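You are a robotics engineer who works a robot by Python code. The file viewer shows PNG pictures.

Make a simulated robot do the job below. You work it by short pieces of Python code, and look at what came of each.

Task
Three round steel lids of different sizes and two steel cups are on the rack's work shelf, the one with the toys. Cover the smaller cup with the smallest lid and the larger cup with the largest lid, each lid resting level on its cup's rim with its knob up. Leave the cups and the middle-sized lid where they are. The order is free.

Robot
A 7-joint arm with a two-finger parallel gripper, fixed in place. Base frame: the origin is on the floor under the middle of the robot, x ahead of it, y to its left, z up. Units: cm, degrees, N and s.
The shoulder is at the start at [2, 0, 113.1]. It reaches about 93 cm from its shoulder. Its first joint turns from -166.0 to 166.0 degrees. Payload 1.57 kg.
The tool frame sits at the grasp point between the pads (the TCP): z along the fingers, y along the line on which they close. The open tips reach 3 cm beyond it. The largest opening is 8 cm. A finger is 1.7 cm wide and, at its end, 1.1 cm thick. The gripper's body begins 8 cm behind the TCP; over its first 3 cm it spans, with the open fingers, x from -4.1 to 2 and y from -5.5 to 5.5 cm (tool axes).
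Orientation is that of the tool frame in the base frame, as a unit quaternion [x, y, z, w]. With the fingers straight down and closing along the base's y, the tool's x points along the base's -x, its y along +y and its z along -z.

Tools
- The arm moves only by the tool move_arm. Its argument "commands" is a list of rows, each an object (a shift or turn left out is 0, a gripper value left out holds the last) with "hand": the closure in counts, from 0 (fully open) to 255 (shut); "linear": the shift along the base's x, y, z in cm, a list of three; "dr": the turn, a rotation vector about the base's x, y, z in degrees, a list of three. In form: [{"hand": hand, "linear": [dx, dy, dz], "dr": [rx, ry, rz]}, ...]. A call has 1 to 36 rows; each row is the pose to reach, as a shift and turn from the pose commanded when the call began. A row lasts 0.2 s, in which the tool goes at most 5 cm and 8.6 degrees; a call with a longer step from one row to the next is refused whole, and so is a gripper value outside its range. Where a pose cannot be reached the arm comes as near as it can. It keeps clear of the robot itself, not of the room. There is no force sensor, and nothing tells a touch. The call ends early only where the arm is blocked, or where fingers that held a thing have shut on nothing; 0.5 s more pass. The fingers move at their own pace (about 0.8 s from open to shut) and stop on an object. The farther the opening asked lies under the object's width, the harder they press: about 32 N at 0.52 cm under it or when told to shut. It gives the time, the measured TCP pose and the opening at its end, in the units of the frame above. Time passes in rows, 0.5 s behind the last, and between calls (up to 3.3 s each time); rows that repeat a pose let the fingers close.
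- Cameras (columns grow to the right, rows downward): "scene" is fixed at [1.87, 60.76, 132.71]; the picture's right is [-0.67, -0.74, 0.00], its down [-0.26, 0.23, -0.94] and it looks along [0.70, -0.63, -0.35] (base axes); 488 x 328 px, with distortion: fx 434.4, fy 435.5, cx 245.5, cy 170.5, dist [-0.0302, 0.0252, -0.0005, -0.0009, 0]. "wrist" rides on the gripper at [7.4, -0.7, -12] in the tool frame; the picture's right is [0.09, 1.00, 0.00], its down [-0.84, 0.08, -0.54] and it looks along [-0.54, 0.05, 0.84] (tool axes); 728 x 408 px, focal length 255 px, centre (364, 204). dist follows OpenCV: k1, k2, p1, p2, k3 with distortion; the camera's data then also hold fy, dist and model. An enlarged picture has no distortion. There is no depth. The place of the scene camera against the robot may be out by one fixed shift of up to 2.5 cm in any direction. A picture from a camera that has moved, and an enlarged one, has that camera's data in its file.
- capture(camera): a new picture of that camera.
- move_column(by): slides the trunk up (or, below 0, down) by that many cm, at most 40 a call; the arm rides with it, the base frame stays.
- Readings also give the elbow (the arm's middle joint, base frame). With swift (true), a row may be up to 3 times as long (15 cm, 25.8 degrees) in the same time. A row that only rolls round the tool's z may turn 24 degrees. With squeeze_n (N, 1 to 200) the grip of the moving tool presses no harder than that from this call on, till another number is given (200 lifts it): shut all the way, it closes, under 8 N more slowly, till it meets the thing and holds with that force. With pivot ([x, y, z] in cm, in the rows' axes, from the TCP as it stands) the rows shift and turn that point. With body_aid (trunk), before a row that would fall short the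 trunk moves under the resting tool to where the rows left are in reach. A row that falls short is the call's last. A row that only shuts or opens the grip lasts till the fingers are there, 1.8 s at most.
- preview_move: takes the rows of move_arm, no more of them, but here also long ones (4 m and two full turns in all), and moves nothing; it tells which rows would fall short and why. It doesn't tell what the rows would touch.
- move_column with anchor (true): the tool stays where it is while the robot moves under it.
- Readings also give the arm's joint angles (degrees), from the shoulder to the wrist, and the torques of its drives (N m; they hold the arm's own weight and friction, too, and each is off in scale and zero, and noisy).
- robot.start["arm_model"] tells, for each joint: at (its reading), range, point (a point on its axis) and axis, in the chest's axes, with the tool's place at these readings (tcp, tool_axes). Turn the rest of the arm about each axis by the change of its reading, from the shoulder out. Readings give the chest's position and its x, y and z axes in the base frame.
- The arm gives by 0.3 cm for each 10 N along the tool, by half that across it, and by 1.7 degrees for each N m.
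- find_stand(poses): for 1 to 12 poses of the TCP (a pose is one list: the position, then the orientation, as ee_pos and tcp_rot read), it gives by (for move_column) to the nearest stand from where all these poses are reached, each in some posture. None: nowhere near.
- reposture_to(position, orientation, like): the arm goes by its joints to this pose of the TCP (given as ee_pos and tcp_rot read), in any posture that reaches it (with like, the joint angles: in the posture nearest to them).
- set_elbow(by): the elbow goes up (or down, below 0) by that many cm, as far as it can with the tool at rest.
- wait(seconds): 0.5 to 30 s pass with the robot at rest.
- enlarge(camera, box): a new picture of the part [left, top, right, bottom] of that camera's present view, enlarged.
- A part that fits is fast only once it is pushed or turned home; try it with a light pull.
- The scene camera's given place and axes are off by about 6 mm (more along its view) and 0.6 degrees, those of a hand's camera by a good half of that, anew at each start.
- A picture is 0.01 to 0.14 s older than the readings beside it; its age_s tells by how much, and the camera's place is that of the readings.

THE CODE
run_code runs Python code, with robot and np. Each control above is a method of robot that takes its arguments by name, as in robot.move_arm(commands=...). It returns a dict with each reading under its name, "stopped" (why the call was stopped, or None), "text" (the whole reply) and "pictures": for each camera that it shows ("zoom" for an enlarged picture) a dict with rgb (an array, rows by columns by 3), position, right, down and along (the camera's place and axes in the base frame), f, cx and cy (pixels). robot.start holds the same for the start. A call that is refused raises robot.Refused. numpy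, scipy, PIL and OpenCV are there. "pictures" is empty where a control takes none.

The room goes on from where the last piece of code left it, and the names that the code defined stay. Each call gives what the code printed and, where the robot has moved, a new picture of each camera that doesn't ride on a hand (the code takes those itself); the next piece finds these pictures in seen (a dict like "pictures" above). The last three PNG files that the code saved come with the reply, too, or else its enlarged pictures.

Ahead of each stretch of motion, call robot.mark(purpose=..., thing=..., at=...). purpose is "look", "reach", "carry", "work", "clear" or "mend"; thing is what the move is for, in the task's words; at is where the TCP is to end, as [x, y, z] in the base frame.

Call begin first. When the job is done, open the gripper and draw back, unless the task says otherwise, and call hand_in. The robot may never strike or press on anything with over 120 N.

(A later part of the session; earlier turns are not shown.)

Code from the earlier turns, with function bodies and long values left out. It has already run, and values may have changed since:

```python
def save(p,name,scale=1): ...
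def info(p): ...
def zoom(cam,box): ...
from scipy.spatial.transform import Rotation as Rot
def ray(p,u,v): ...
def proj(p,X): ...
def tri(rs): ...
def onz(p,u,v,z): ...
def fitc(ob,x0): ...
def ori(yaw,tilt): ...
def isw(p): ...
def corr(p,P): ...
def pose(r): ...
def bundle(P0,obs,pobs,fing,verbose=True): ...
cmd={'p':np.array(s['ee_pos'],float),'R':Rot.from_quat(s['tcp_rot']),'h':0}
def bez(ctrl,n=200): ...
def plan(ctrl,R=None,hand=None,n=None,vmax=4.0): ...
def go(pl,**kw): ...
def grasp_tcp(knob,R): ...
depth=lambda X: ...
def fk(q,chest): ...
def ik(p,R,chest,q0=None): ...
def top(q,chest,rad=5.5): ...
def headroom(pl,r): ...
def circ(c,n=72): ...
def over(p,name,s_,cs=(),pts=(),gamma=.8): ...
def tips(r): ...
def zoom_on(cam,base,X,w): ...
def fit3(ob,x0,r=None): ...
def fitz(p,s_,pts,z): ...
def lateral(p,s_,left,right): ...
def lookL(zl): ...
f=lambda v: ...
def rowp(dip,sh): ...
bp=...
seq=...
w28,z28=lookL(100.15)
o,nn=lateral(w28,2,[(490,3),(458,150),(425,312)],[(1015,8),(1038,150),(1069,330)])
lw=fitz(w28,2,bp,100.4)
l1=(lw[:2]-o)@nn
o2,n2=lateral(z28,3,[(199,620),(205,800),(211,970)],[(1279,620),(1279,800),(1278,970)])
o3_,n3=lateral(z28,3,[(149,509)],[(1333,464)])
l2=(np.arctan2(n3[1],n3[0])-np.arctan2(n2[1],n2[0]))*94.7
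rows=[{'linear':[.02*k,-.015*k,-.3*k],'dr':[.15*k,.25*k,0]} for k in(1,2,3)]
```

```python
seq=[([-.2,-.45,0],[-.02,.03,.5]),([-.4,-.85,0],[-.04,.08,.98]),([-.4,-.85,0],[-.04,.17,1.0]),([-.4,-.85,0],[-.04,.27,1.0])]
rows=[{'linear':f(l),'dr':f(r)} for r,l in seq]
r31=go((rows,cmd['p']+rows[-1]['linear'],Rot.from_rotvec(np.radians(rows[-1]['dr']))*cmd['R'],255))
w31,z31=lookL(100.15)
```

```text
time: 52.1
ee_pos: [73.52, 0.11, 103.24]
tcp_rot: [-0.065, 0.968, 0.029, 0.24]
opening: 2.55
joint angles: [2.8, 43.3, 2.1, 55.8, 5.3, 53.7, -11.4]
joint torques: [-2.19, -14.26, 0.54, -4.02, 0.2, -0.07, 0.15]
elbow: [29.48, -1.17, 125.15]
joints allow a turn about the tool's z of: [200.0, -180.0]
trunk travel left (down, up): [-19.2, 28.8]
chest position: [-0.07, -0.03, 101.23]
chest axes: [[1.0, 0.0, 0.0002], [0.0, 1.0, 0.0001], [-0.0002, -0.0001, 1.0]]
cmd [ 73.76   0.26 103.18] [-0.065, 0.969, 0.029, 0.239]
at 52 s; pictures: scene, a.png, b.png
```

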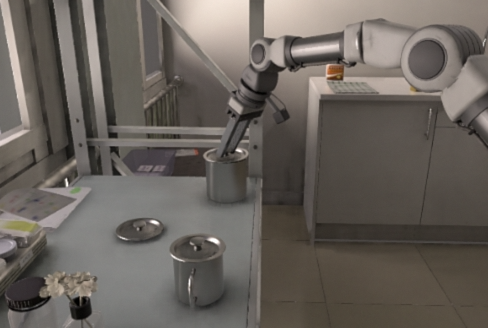

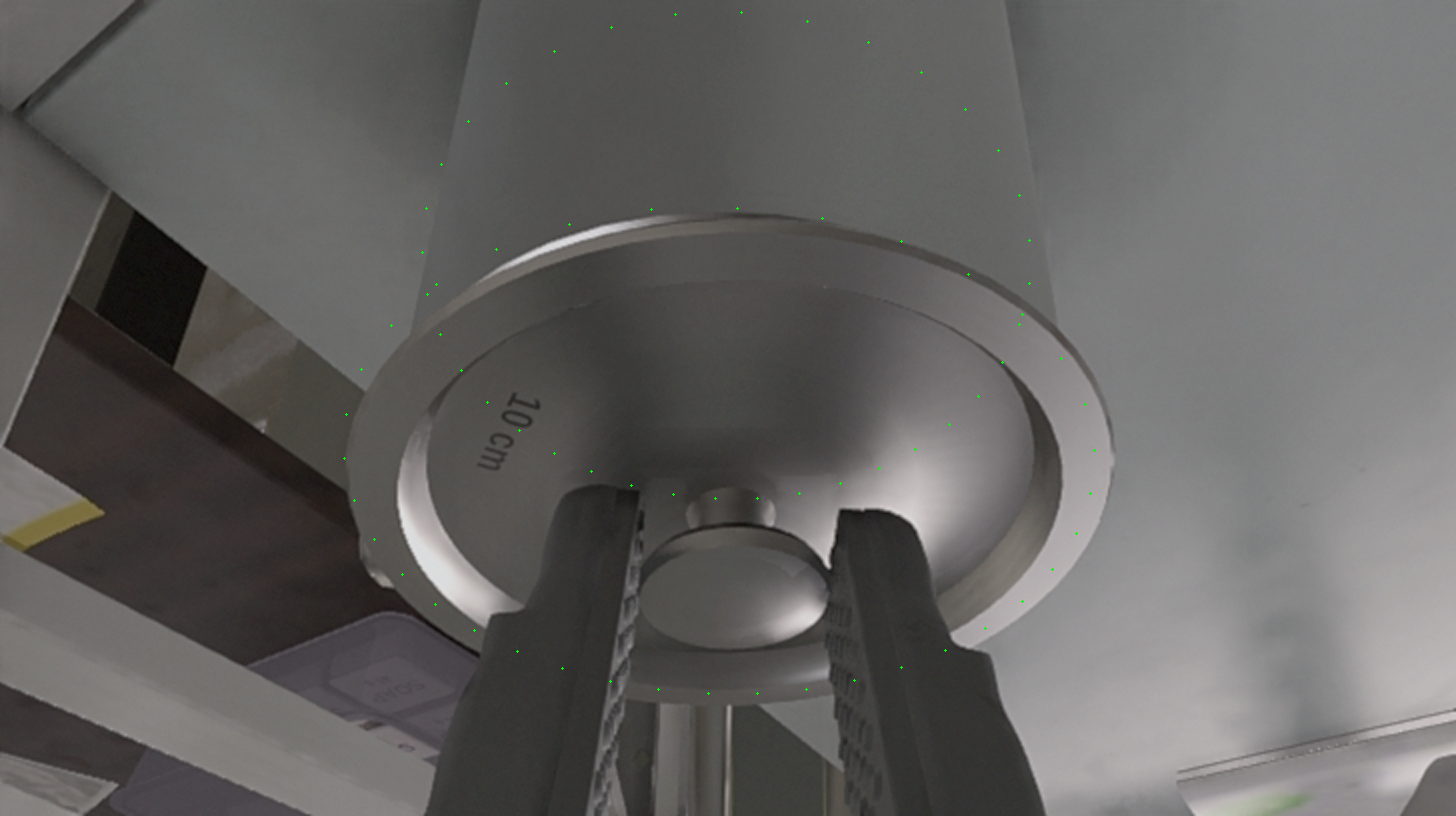

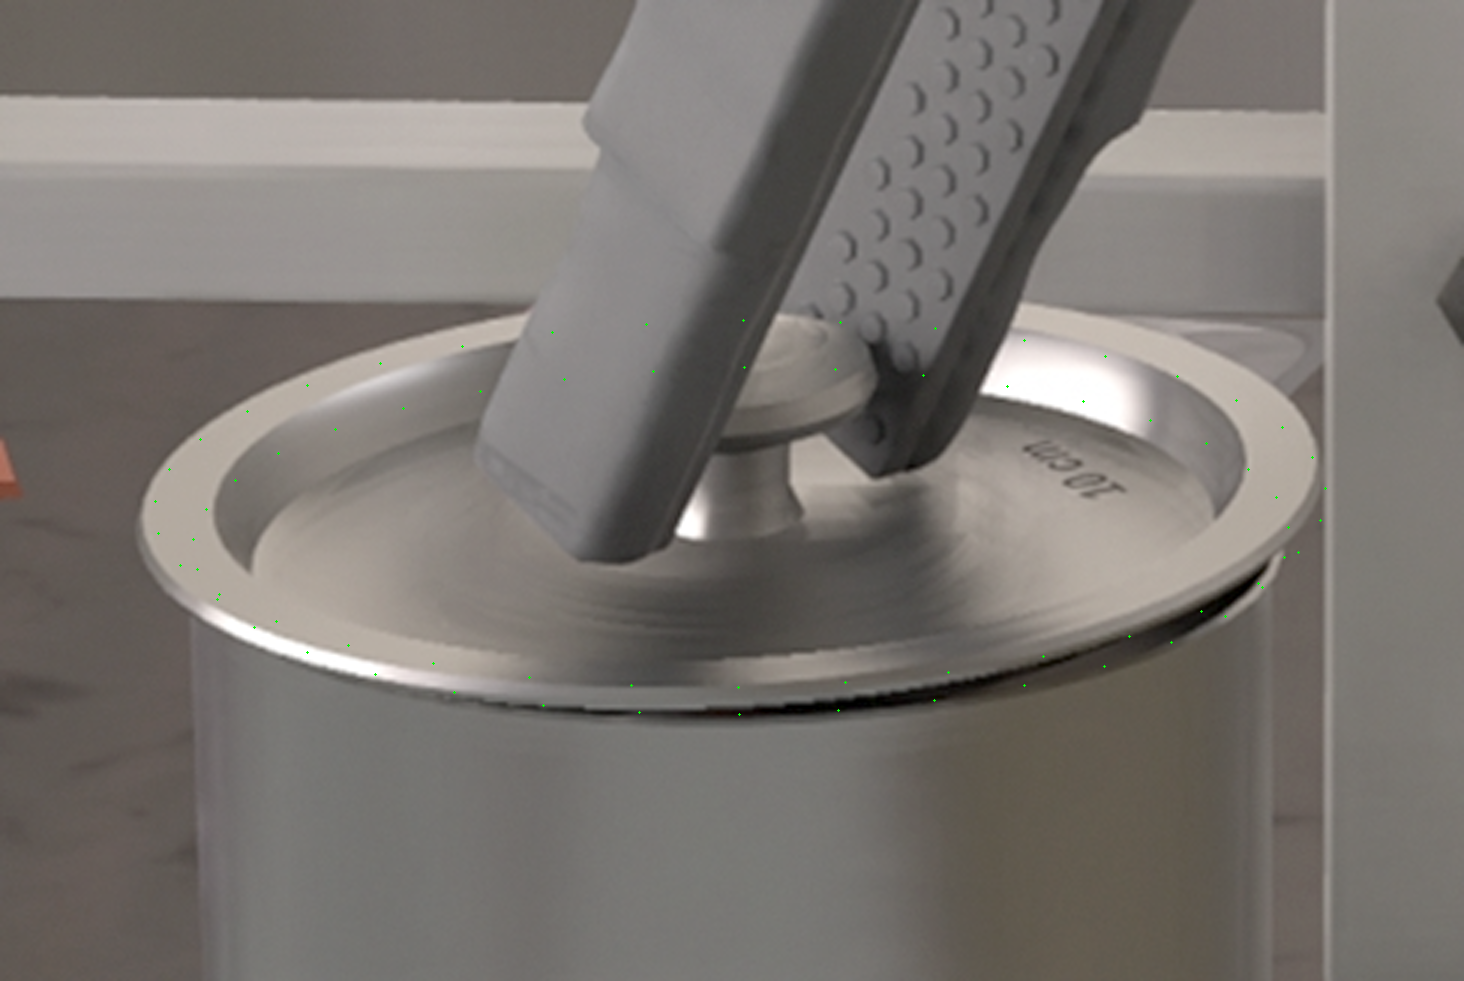

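```python
rows=[{'linear':[0,-.115*k,-.2*k],'dr':[2.3*k,0,0]} for k in(.25,.55,.85,1)]
r32=go((rows,cmd['p']+rows[-1]['linear'],Rot.from_rotvec(np.radians(rows[-1]['dr']))*cmd['R'],255))
w32,z32=lookL(100.15)
```

```text
time: 53.3
ee_pos: [73.52, 0.07, 103.29]
tcp_rot: [-0.06, 0.967, 0.046, 0.242]
opening: 2.55
joint angles: [4.1, 43.4, 3.4, 55.8, 7.0, 53.7, -12.1]
joint torques: [-0.85, -12.44, 0.48, -3.07, 0.19, 0.17, 0.12]
elbow: [28.85, -1.49, 125.09]
joints allow a turn about the tool's z of: [200.0, -180.0]
trunk travel left (down, up): [-19.2, 28.8]
chest position: [-0.09, -0.02, 101.24]
chest axes: [[1.0, 0.0, 0.0004], [0.0, 1.0, 0.0], [-0.0004, 0.0, 1.0]]
cmd [ 73.76   0.15 102.98] [-0.06, 0.968, 0.048, 0.24]
at 53 s; pictures: scene, a.png, b.png
```

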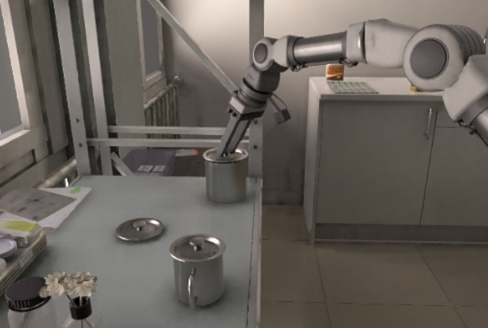

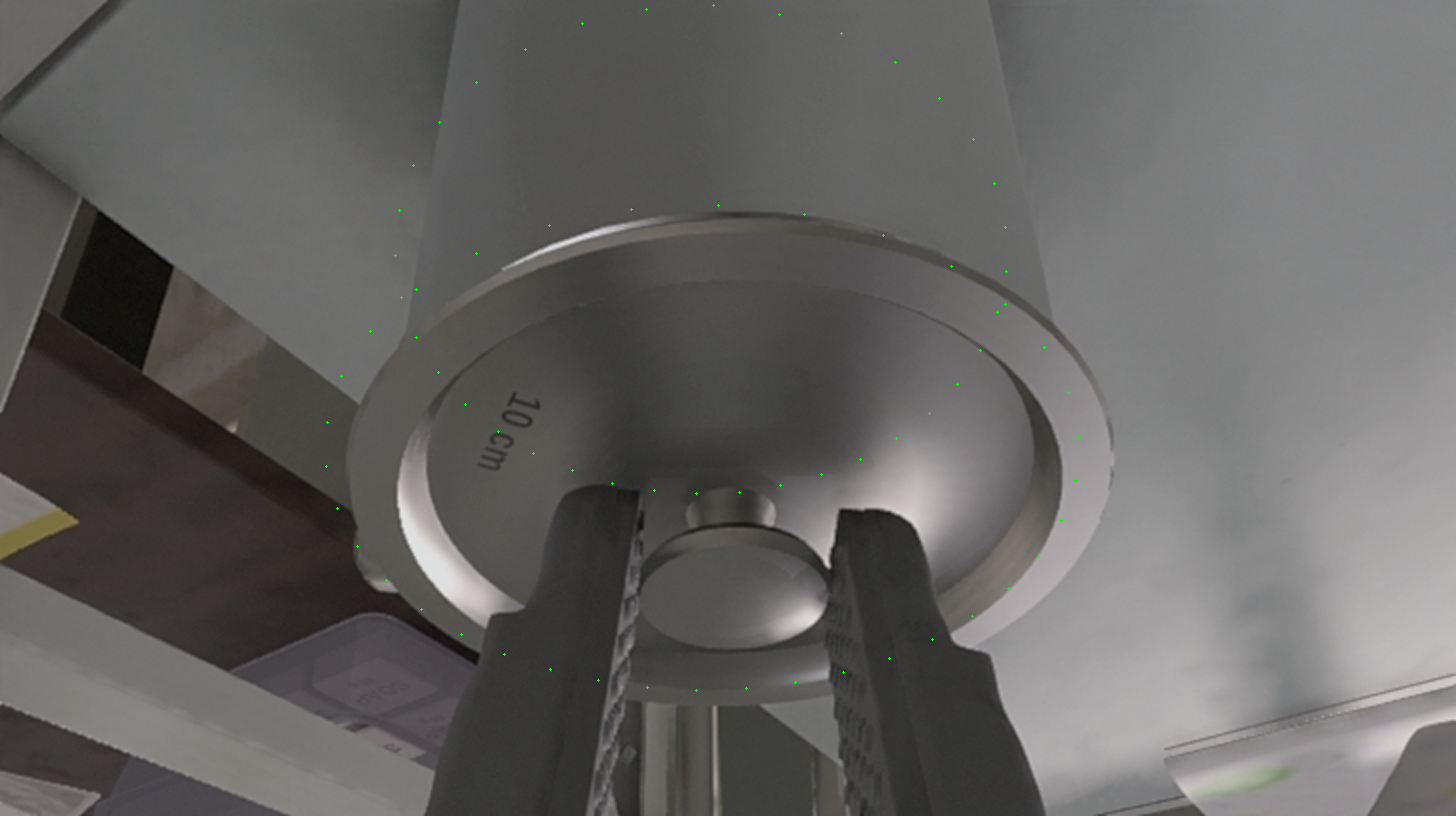

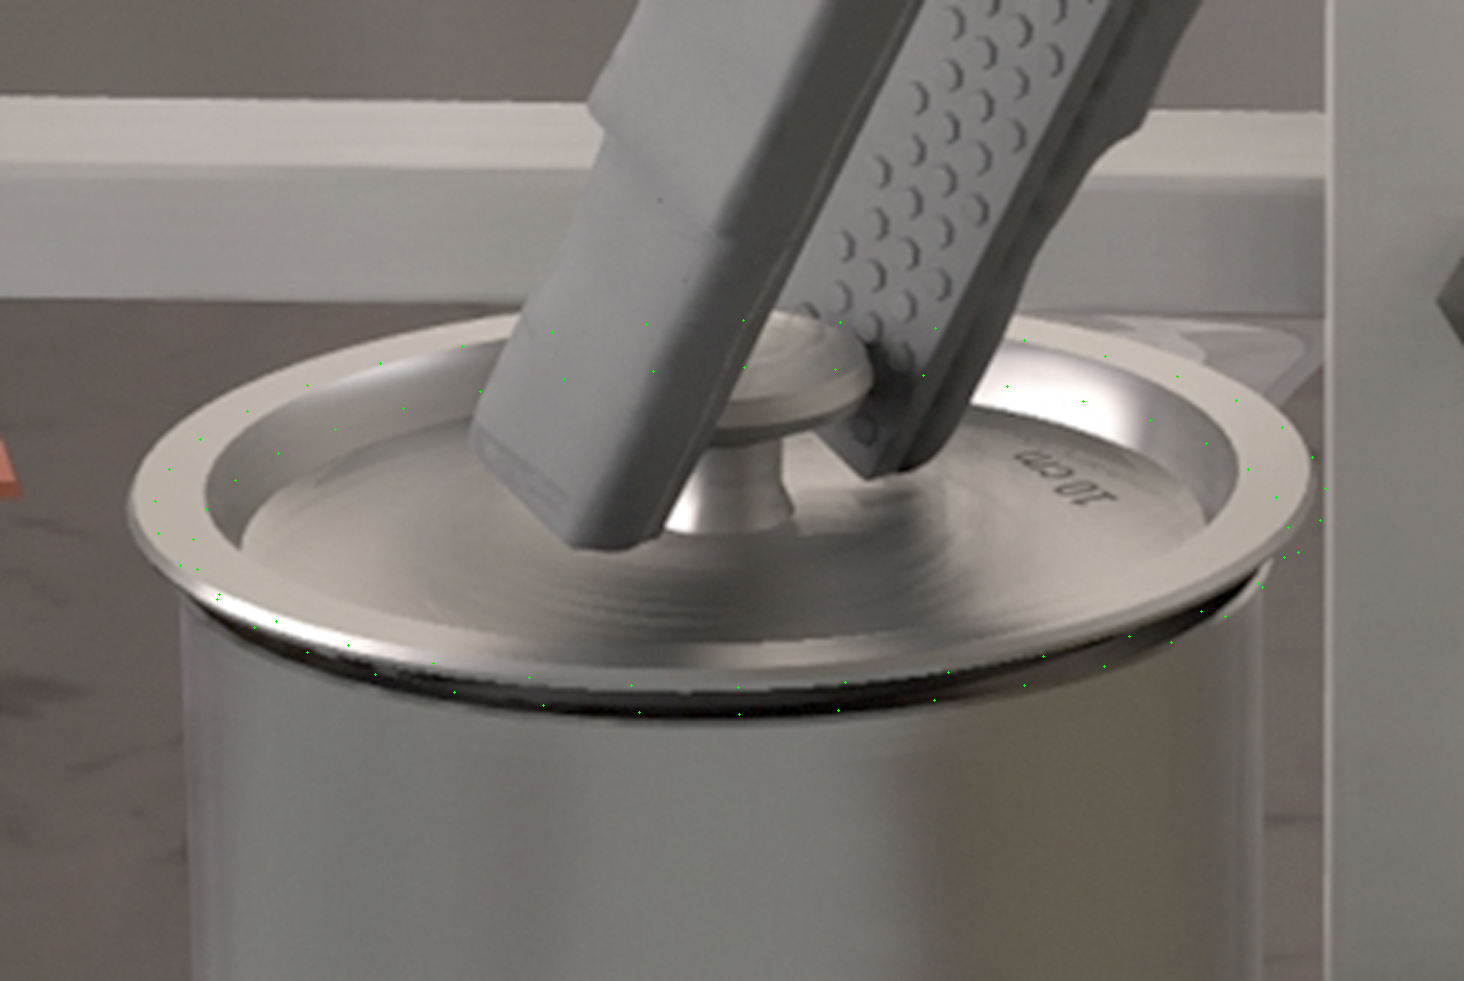

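```python
end=np.array([52.,-6.,108.])
robot.mark(purpose='clear',thing='largest lid',at=f(end))
rows=[{'linear':[0,0,.25],'hand':175},{'linear':[0,0,.42],'hand':145},{'linear':[0,0,.45],'hand':115}]
r33=go((rows,cmd['p']+[0,0,.45],cmd['R'],115))
w33,z33=lookL(100.35)
```

```text
time: 54.1
ee_pos: [73.56, -0.03, 103.39]
tcp_rot: [-0.06, 0.967, 0.05, 0.242]
opening: 4.42
joint angles: [4.2, 43.3, 3.5, 55.7, 7.1, 54.0, -12.1]
joint torques: [-0.45, -15.37, 0.33, -4.72, 0.12, -0.31, 0.05]
elbow: [28.85, -1.49, 125.09]
joints allow a turn about the tool's z of: [200.0, -180.0]
trunk travel left (down, up): [-19.2, 28.8]
chest position: [-0.06, -0.02, 101.23]
chest axes: [[1.0, 0.0, 0.0], [0.0, 1.0, 0.0], [0.0, 0.0, 1.0]]
cmd [ 73.76   0.15 103.43] [-0.06, 0.968, 0.048, 0.24]
at 54 s; pictures: scene, a.png, b.png
```

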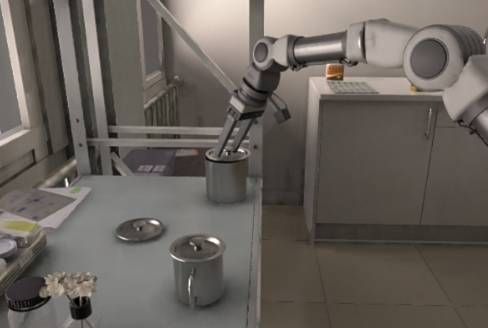

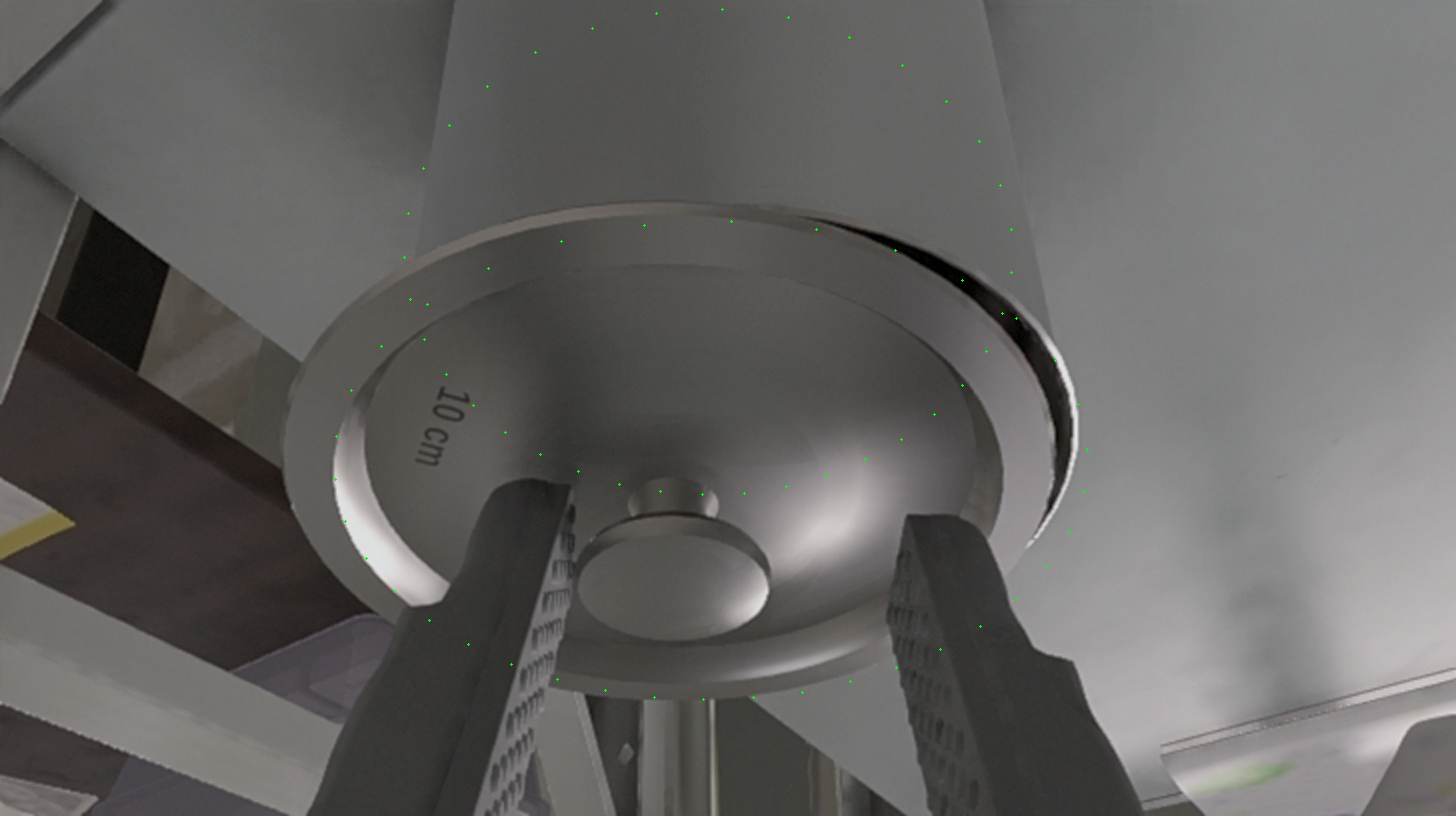

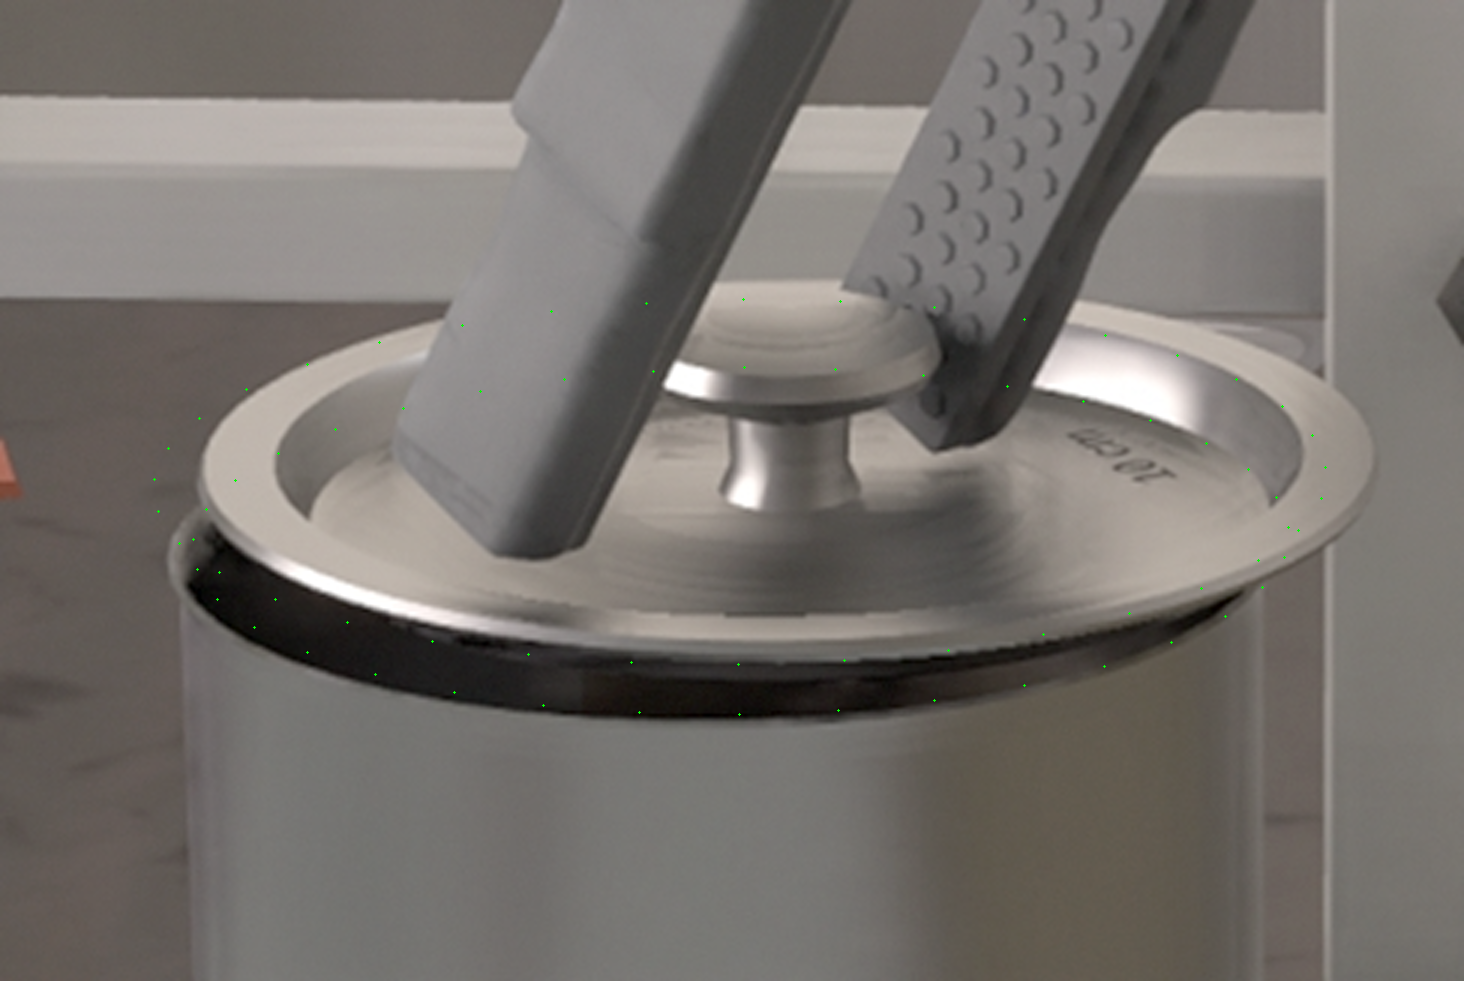

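```python
robot.mark(purpose='mend',thing='largest lid',at=f(cmd['p']+[0,0,.2]))
r34=go(([{'hand':255},{'hand':255,'linear':[0,0,.2]}],cmd['p']+[0,0,.2],cmd['R'],255),squeeze_n=10)
w34,z34=lookL(100.5)
```

```text
time: 56.1
ee_pos: [73.52, 0.08, 103.66]
tcp_rot: [-0.06, 0.967, 0.049, 0.241]
opening: 2.63
joint angles: [4.2, 43.3, 3.4, 55.3, 7.1, 54.3, -12.1]
joint torques: [-0.85, -16.41, 0.26, -4.88, 0.08, -0.35, 0.1]
elbow: [28.85, -1.49, 125.09]
joints allow a turn about the tool's z of: [200.0, -180.0]
trunk travel left (down, up): [-19.2, 28.8]
chest position: [-0.06, -0.02, 101.23]
chest axes: [[1.0, 0.0, 0.0], [0.0, 1.0, 0.0], [0.0, 0.0, 1.0]]
cmd [ 73.76   0.15 103.63] [-0.06, 0.968, 0.048, 0.24]
at 56 s; pictures: scene, a.png, b.png
```

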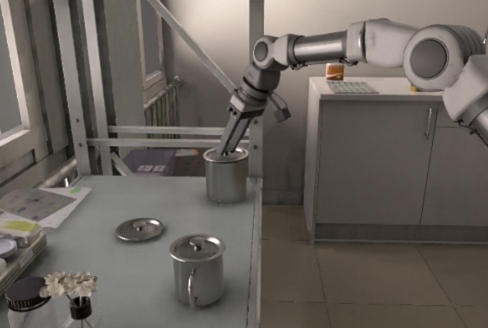

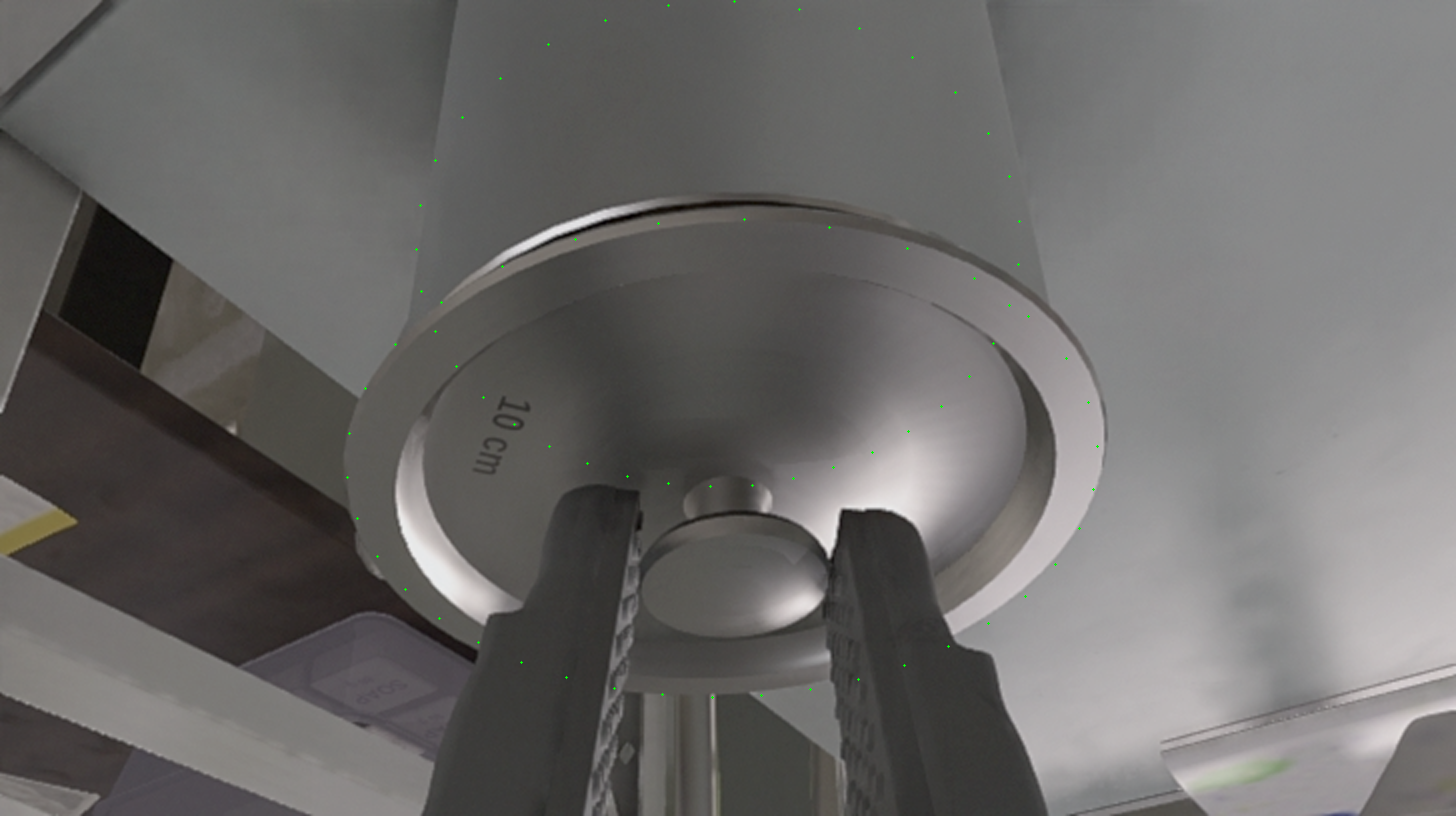

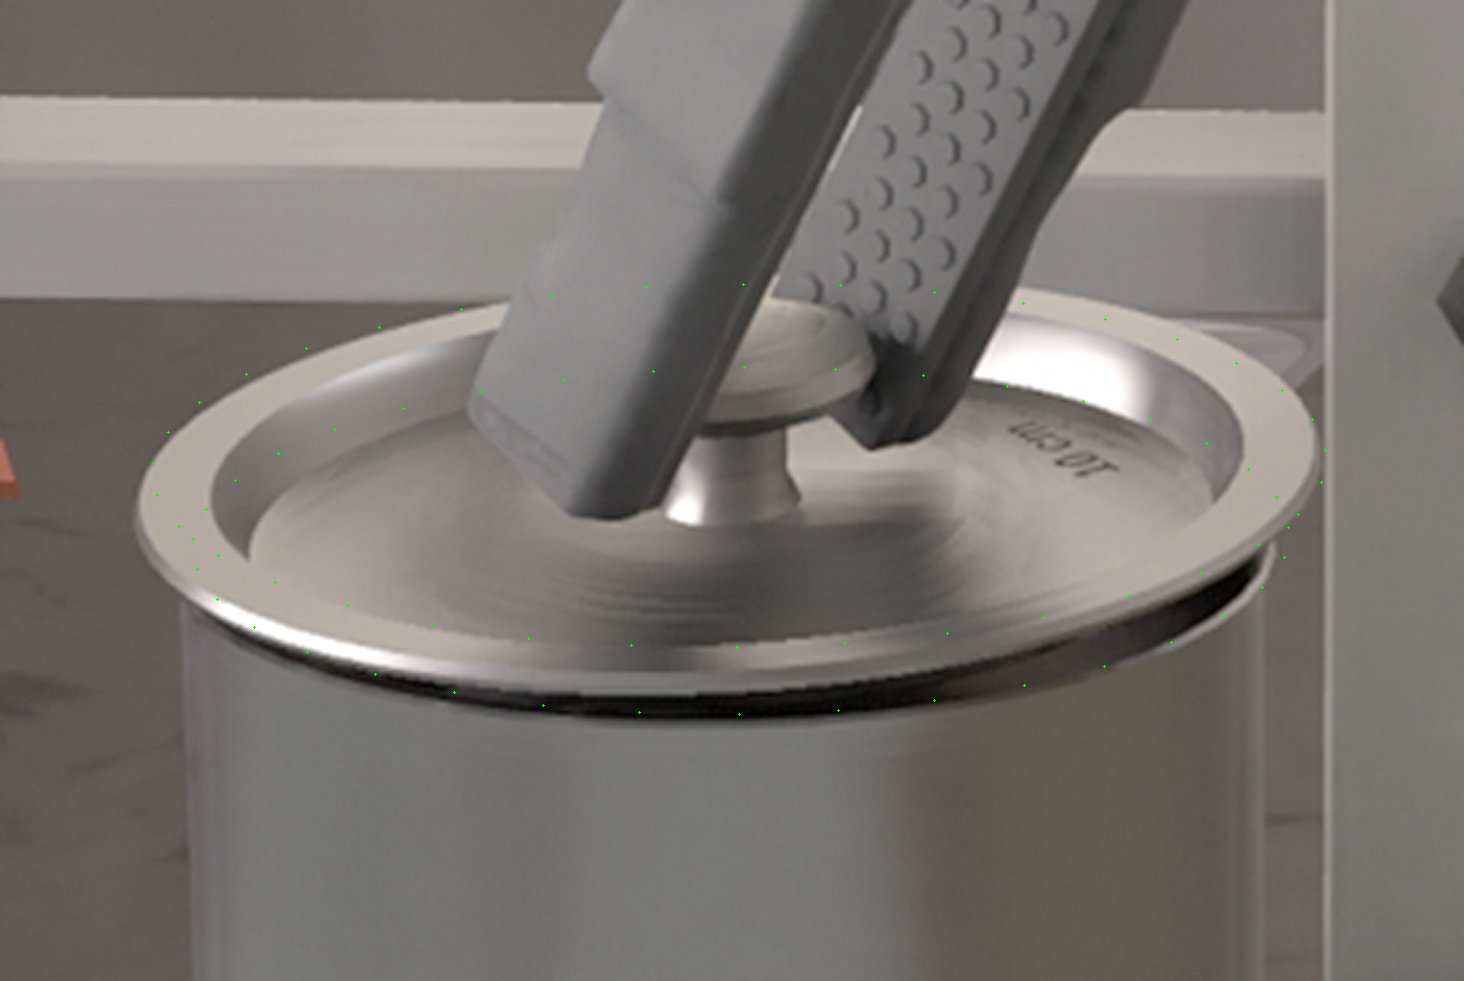

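```python
a=(z34,3,[(210,499),(230,452),(290,406),(390,361),(495,331),(1010,315),(1090,332),(1180,368),(1228,408),(1243,442),(1214,502),(1100,576),(950,621),(800,641),(650,647),(500,636),(350,605),(250,555)])
bp=[(395,485),(408,420),(460,350),(530,306),(620,281),(730,270),(840,279),(920,303),(1000,355),(1043,415),(1056,470),(1046,525),(1010,582),(830,672),(750,680),(660,677),(500,626),(440,586),(405,535)]
x34=fit3([a,(w34,2,bp)],[75,0.3,100.4,4.5]); xs=fit3([a],[75,0.1,100.4,4.5],4.5)
o,nn=lateral(w34,2,[(457,3),(434,150),(408,328)],[(987,8),(1015,150),(1048,305)])
lw=fitz(w34,2,bp,100.55); l1=(lw[:2]-o)@nn
o2,n2=lateral(z34,3,[(181,620),(187,800),(193,970)],[(1264,620),(1263,800),(1262,970)])
o3_,n3=lateral(z34,3,[(134,520)],[(1317,450)])
l2=(np.arctan2(n3[1],n3[0])-np.arctan2(n2[1],n2[0]))*94.7; dd=np.linalg.solve([nn,n2],[l1,l2]); print(l1,l2,dd)
tl=np.degrees((x34[3:5]+xs[3:5])/2)-[.3,.1]; rv=np.array([tl[1],-tl[0],0]); print(rv)
arm=np.array([-1.25,-.35,3.1]); dp=Rot.from_rotvec(np.radians(rv)).apply(arm)-arm+[-dd[0],-dd[1],.02]; print(dp)
if np.linalg.norm(rv)<4 and np.linalg.norm(dd)<.25:
    r35=go(plan([cmd['p']+dp],Rot.from_rotvec(np.radians(rv))*cmd['R'],n=3))
    w35,z35=lookL(100.5)
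```

```text
c [ 75.01   0.23 100.44] tilt [0.22 1.77] r 4.58 rms 0.093
c [ 74.97   0.22 100.44] tilt [0.16 2.55] r 4.5 rms 0.028
-0.07442299437592498 -0.04486381103404726 [ 0.02 -0.07]
[2.06 0.11 0.  ]
[-0.01 -0.04  0.01]
time: 57.1
ee_pos: [73.62, -0.0, 103.58]
tcp_rot: [-0.055, 0.967, 0.066, 0.239]
opening: 2.63
joint angles: [5.3, 43.8, 4.5, 54.4, 8.6, 55.2, -12.6]
joint torques: [-1.12, -16.69, 0.26, -4.62, 0.1, -0.45, 0.13]
elbow: [29.17, -2.25, 124.99]
joints allow a turn about the tool's z of: [200.0, -180.0]
trunk travel left (down, up): [-19.2, 28.8]
chest position: [-0.06, -0.02, 101.24]
chest axes: [[1.0, 0.0, 0.0], [0.0, 1.0, 0.0], [0.0, 0.0, 1.0]]
cmd [ 73.75   0.11 103.63] [-0.056, 0.967, 0.066, 0.24]
at 57 s; pictures: scene, a.png, b.png
```

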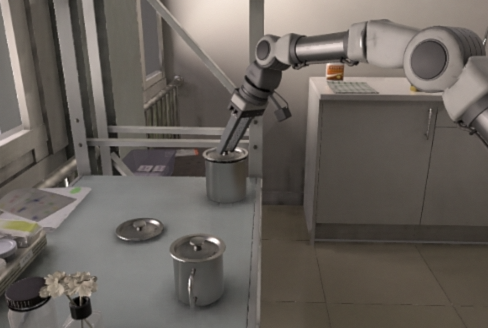

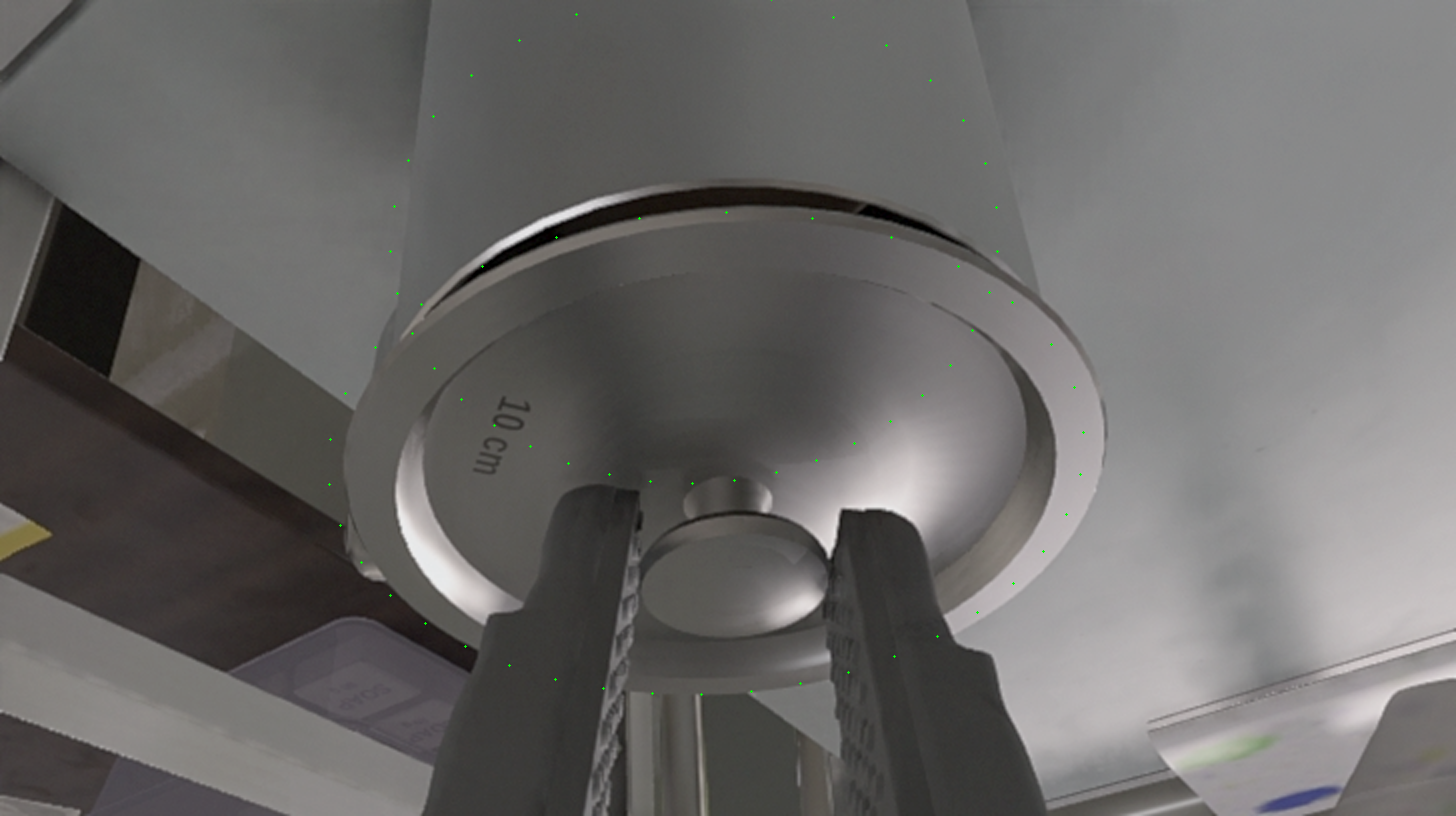

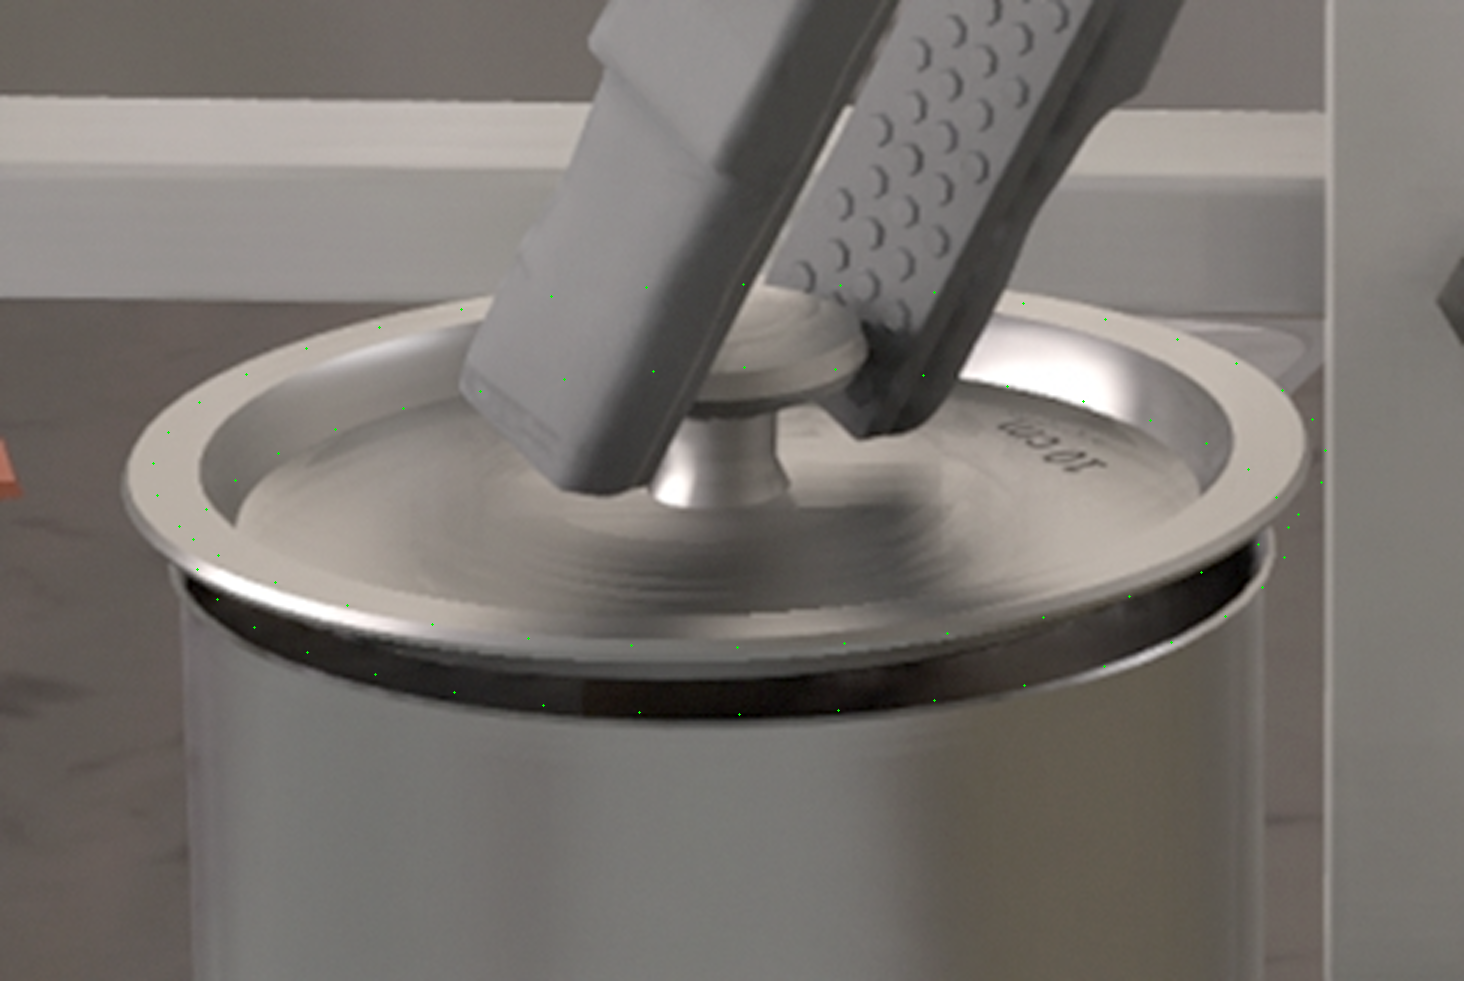

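```python
o,nn=lateral(w35,2,[(430,3),(415,150),(400,300)],[(966,3),(1003,150),(1039,293)])
lw=fitz(w35,2,bp,100.62); l1=(lw[:2]-o)@nn
o2,n2=lateral(z35,3,[(181,620),(187,800),(193,970)],[(1264,620),(1263,800),(1262,970)])
o3_,n3=lateral(z35,3,[(122,485)],[(1307,445)])
l2=(np.arctan2(n3[1],n3[0])-np.arctan2(n2[1],n2[0]))*94.7; dd=np.linalg.solve([nn,n2],[l1,l2]); print(l1,l2,dd)
if np.linalg.norm(dd)>.04:
    r36=go(plan([cmd['p']+[-dd[0],-dd[1],-.08]],n=1))
w36,z36=lookL(100.5)
```

```text
0.01624890880297139 0.0457528373894346 [0.04 0.03]
time: 57.7
ee_pos: [73.63, -0.07, 103.44]
tcp_rot: [-0.056, 0.967, 0.066, 0.239]
opening: 2.63
joint angles: [5.4, 43.7, 4.5, 54.9, 8.6, 54.9, -12.7]
joint torques: [-0.62, -16.72, 0.53, -4.62, 0.21, -0.44, 0.05]
elbow: [29.11, -2.5, 124.93]
joints allow a turn about the tool's z of: [200.0, -180.0]
trunk travel left (down, up): [-19.2, 28.8]
chest position: [-0.06, -0.02, 101.24]
chest axes: [[1.0, 0.0, 0.0], [0.0, 1.0, 0.0], [0.0, 0.0, 1.0]]
cmd [ 73.71   0.08 103.55] [-0.056, 0.967, 0.066, 0.24]
at 58 s; pictures: scene, a.png, b.png
```

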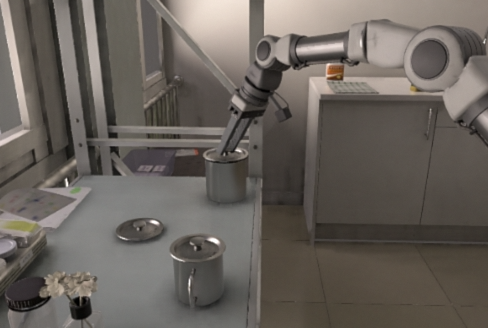

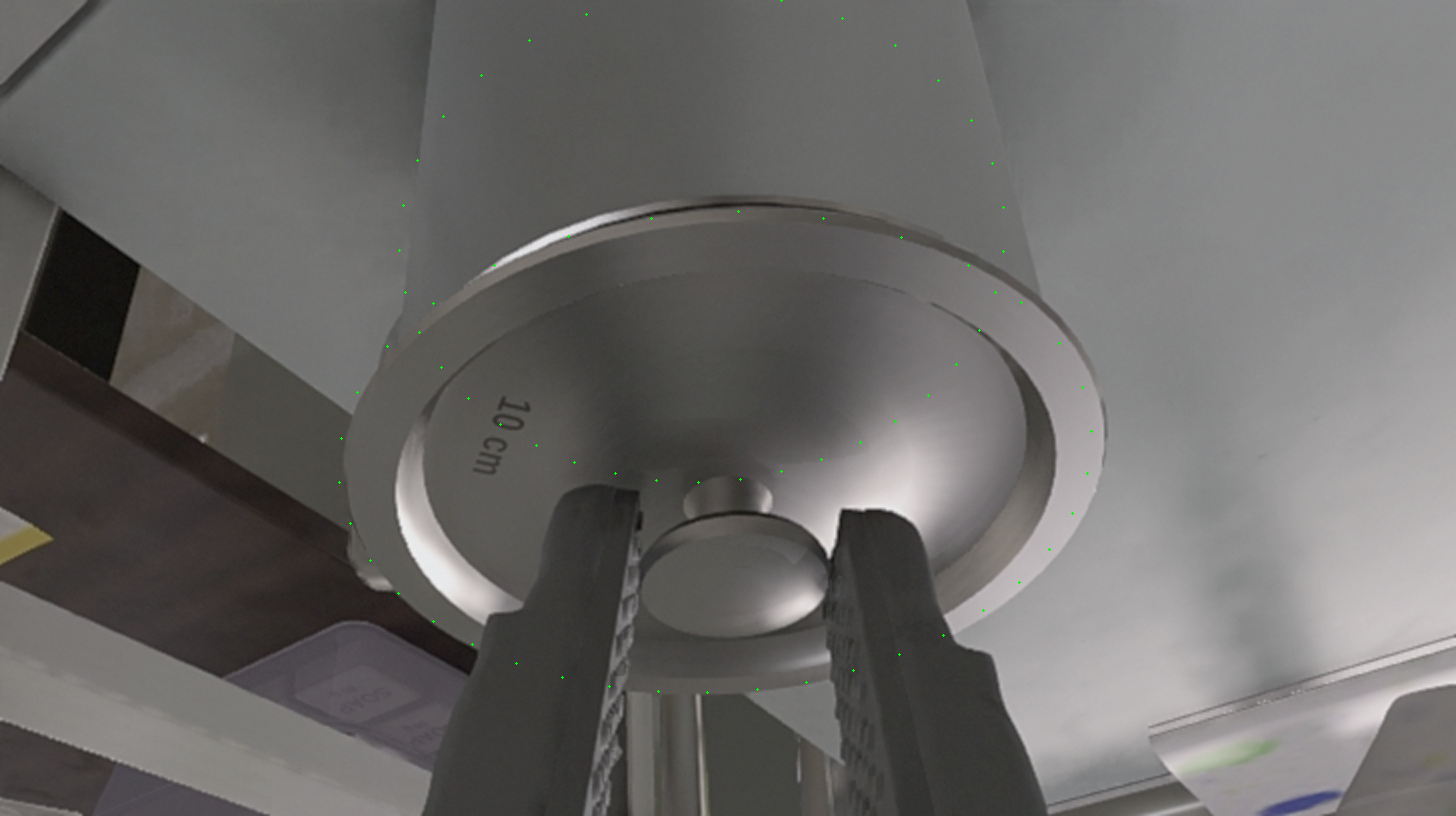

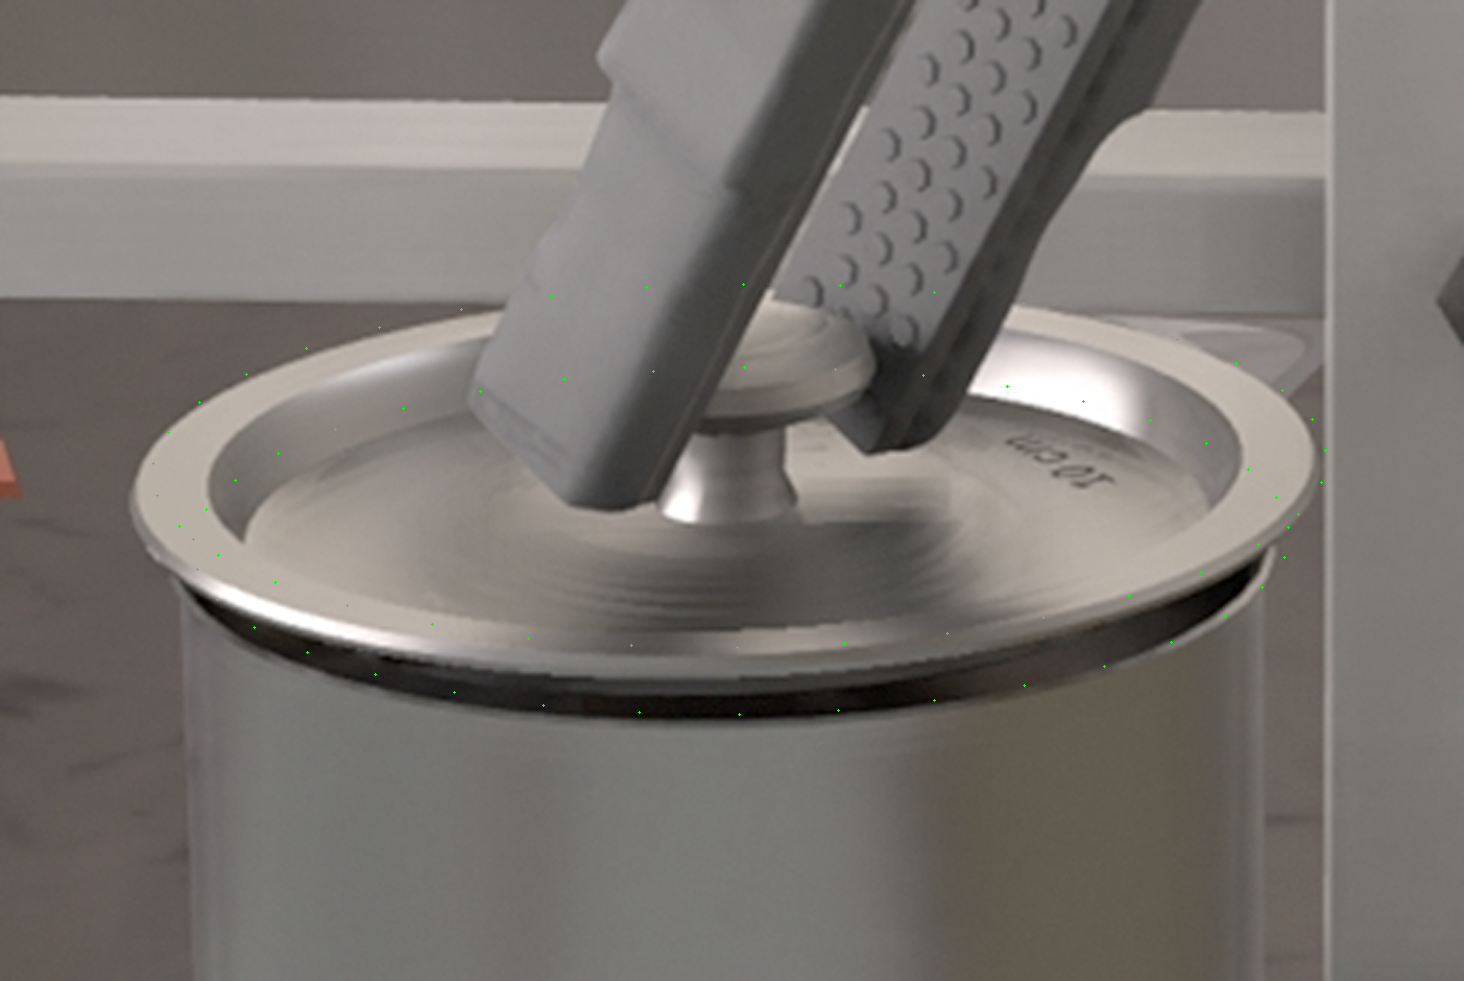

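```python
robot.mark(purpose='clear',thing='largest lid',at=f(end))
r37=go(([{'hand':156}],cmd['p'],cmd['R'],156))
w37,z37=lookL(100.35)
```

```text
time: 58.2
ee_pos: [73.64, -0.07, 103.45]
tcp_rot: [-0.055, 0.967, 0.066, 0.24]
opening: 3.1
joint angles: [5.4, 43.7, 4.5, 54.9, 8.6, 54.9, -12.7]
joint torques: [-0.84, -15.88, 0.28, -4.55, 0.1, -0.37, 0.09]
elbow: [29.11, -2.5, 124.93]
joints allow a turn about the tool's z of: [200.0, -180.0]
trunk travel left (down, up): [-19.2, 28.8]
chest position: [-0.06, -0.02, 101.24]
chest axes: [[1.0, 0.0, 0.0], [0.0, 1.0, 0.0], [0.0, 0.0, 1.0]]
cmd [ 73.71   0.08 103.55] [-0.056, 0.967, 0.066, 0.24]
at 58 s; pictures: scene, a.png, b.png
```

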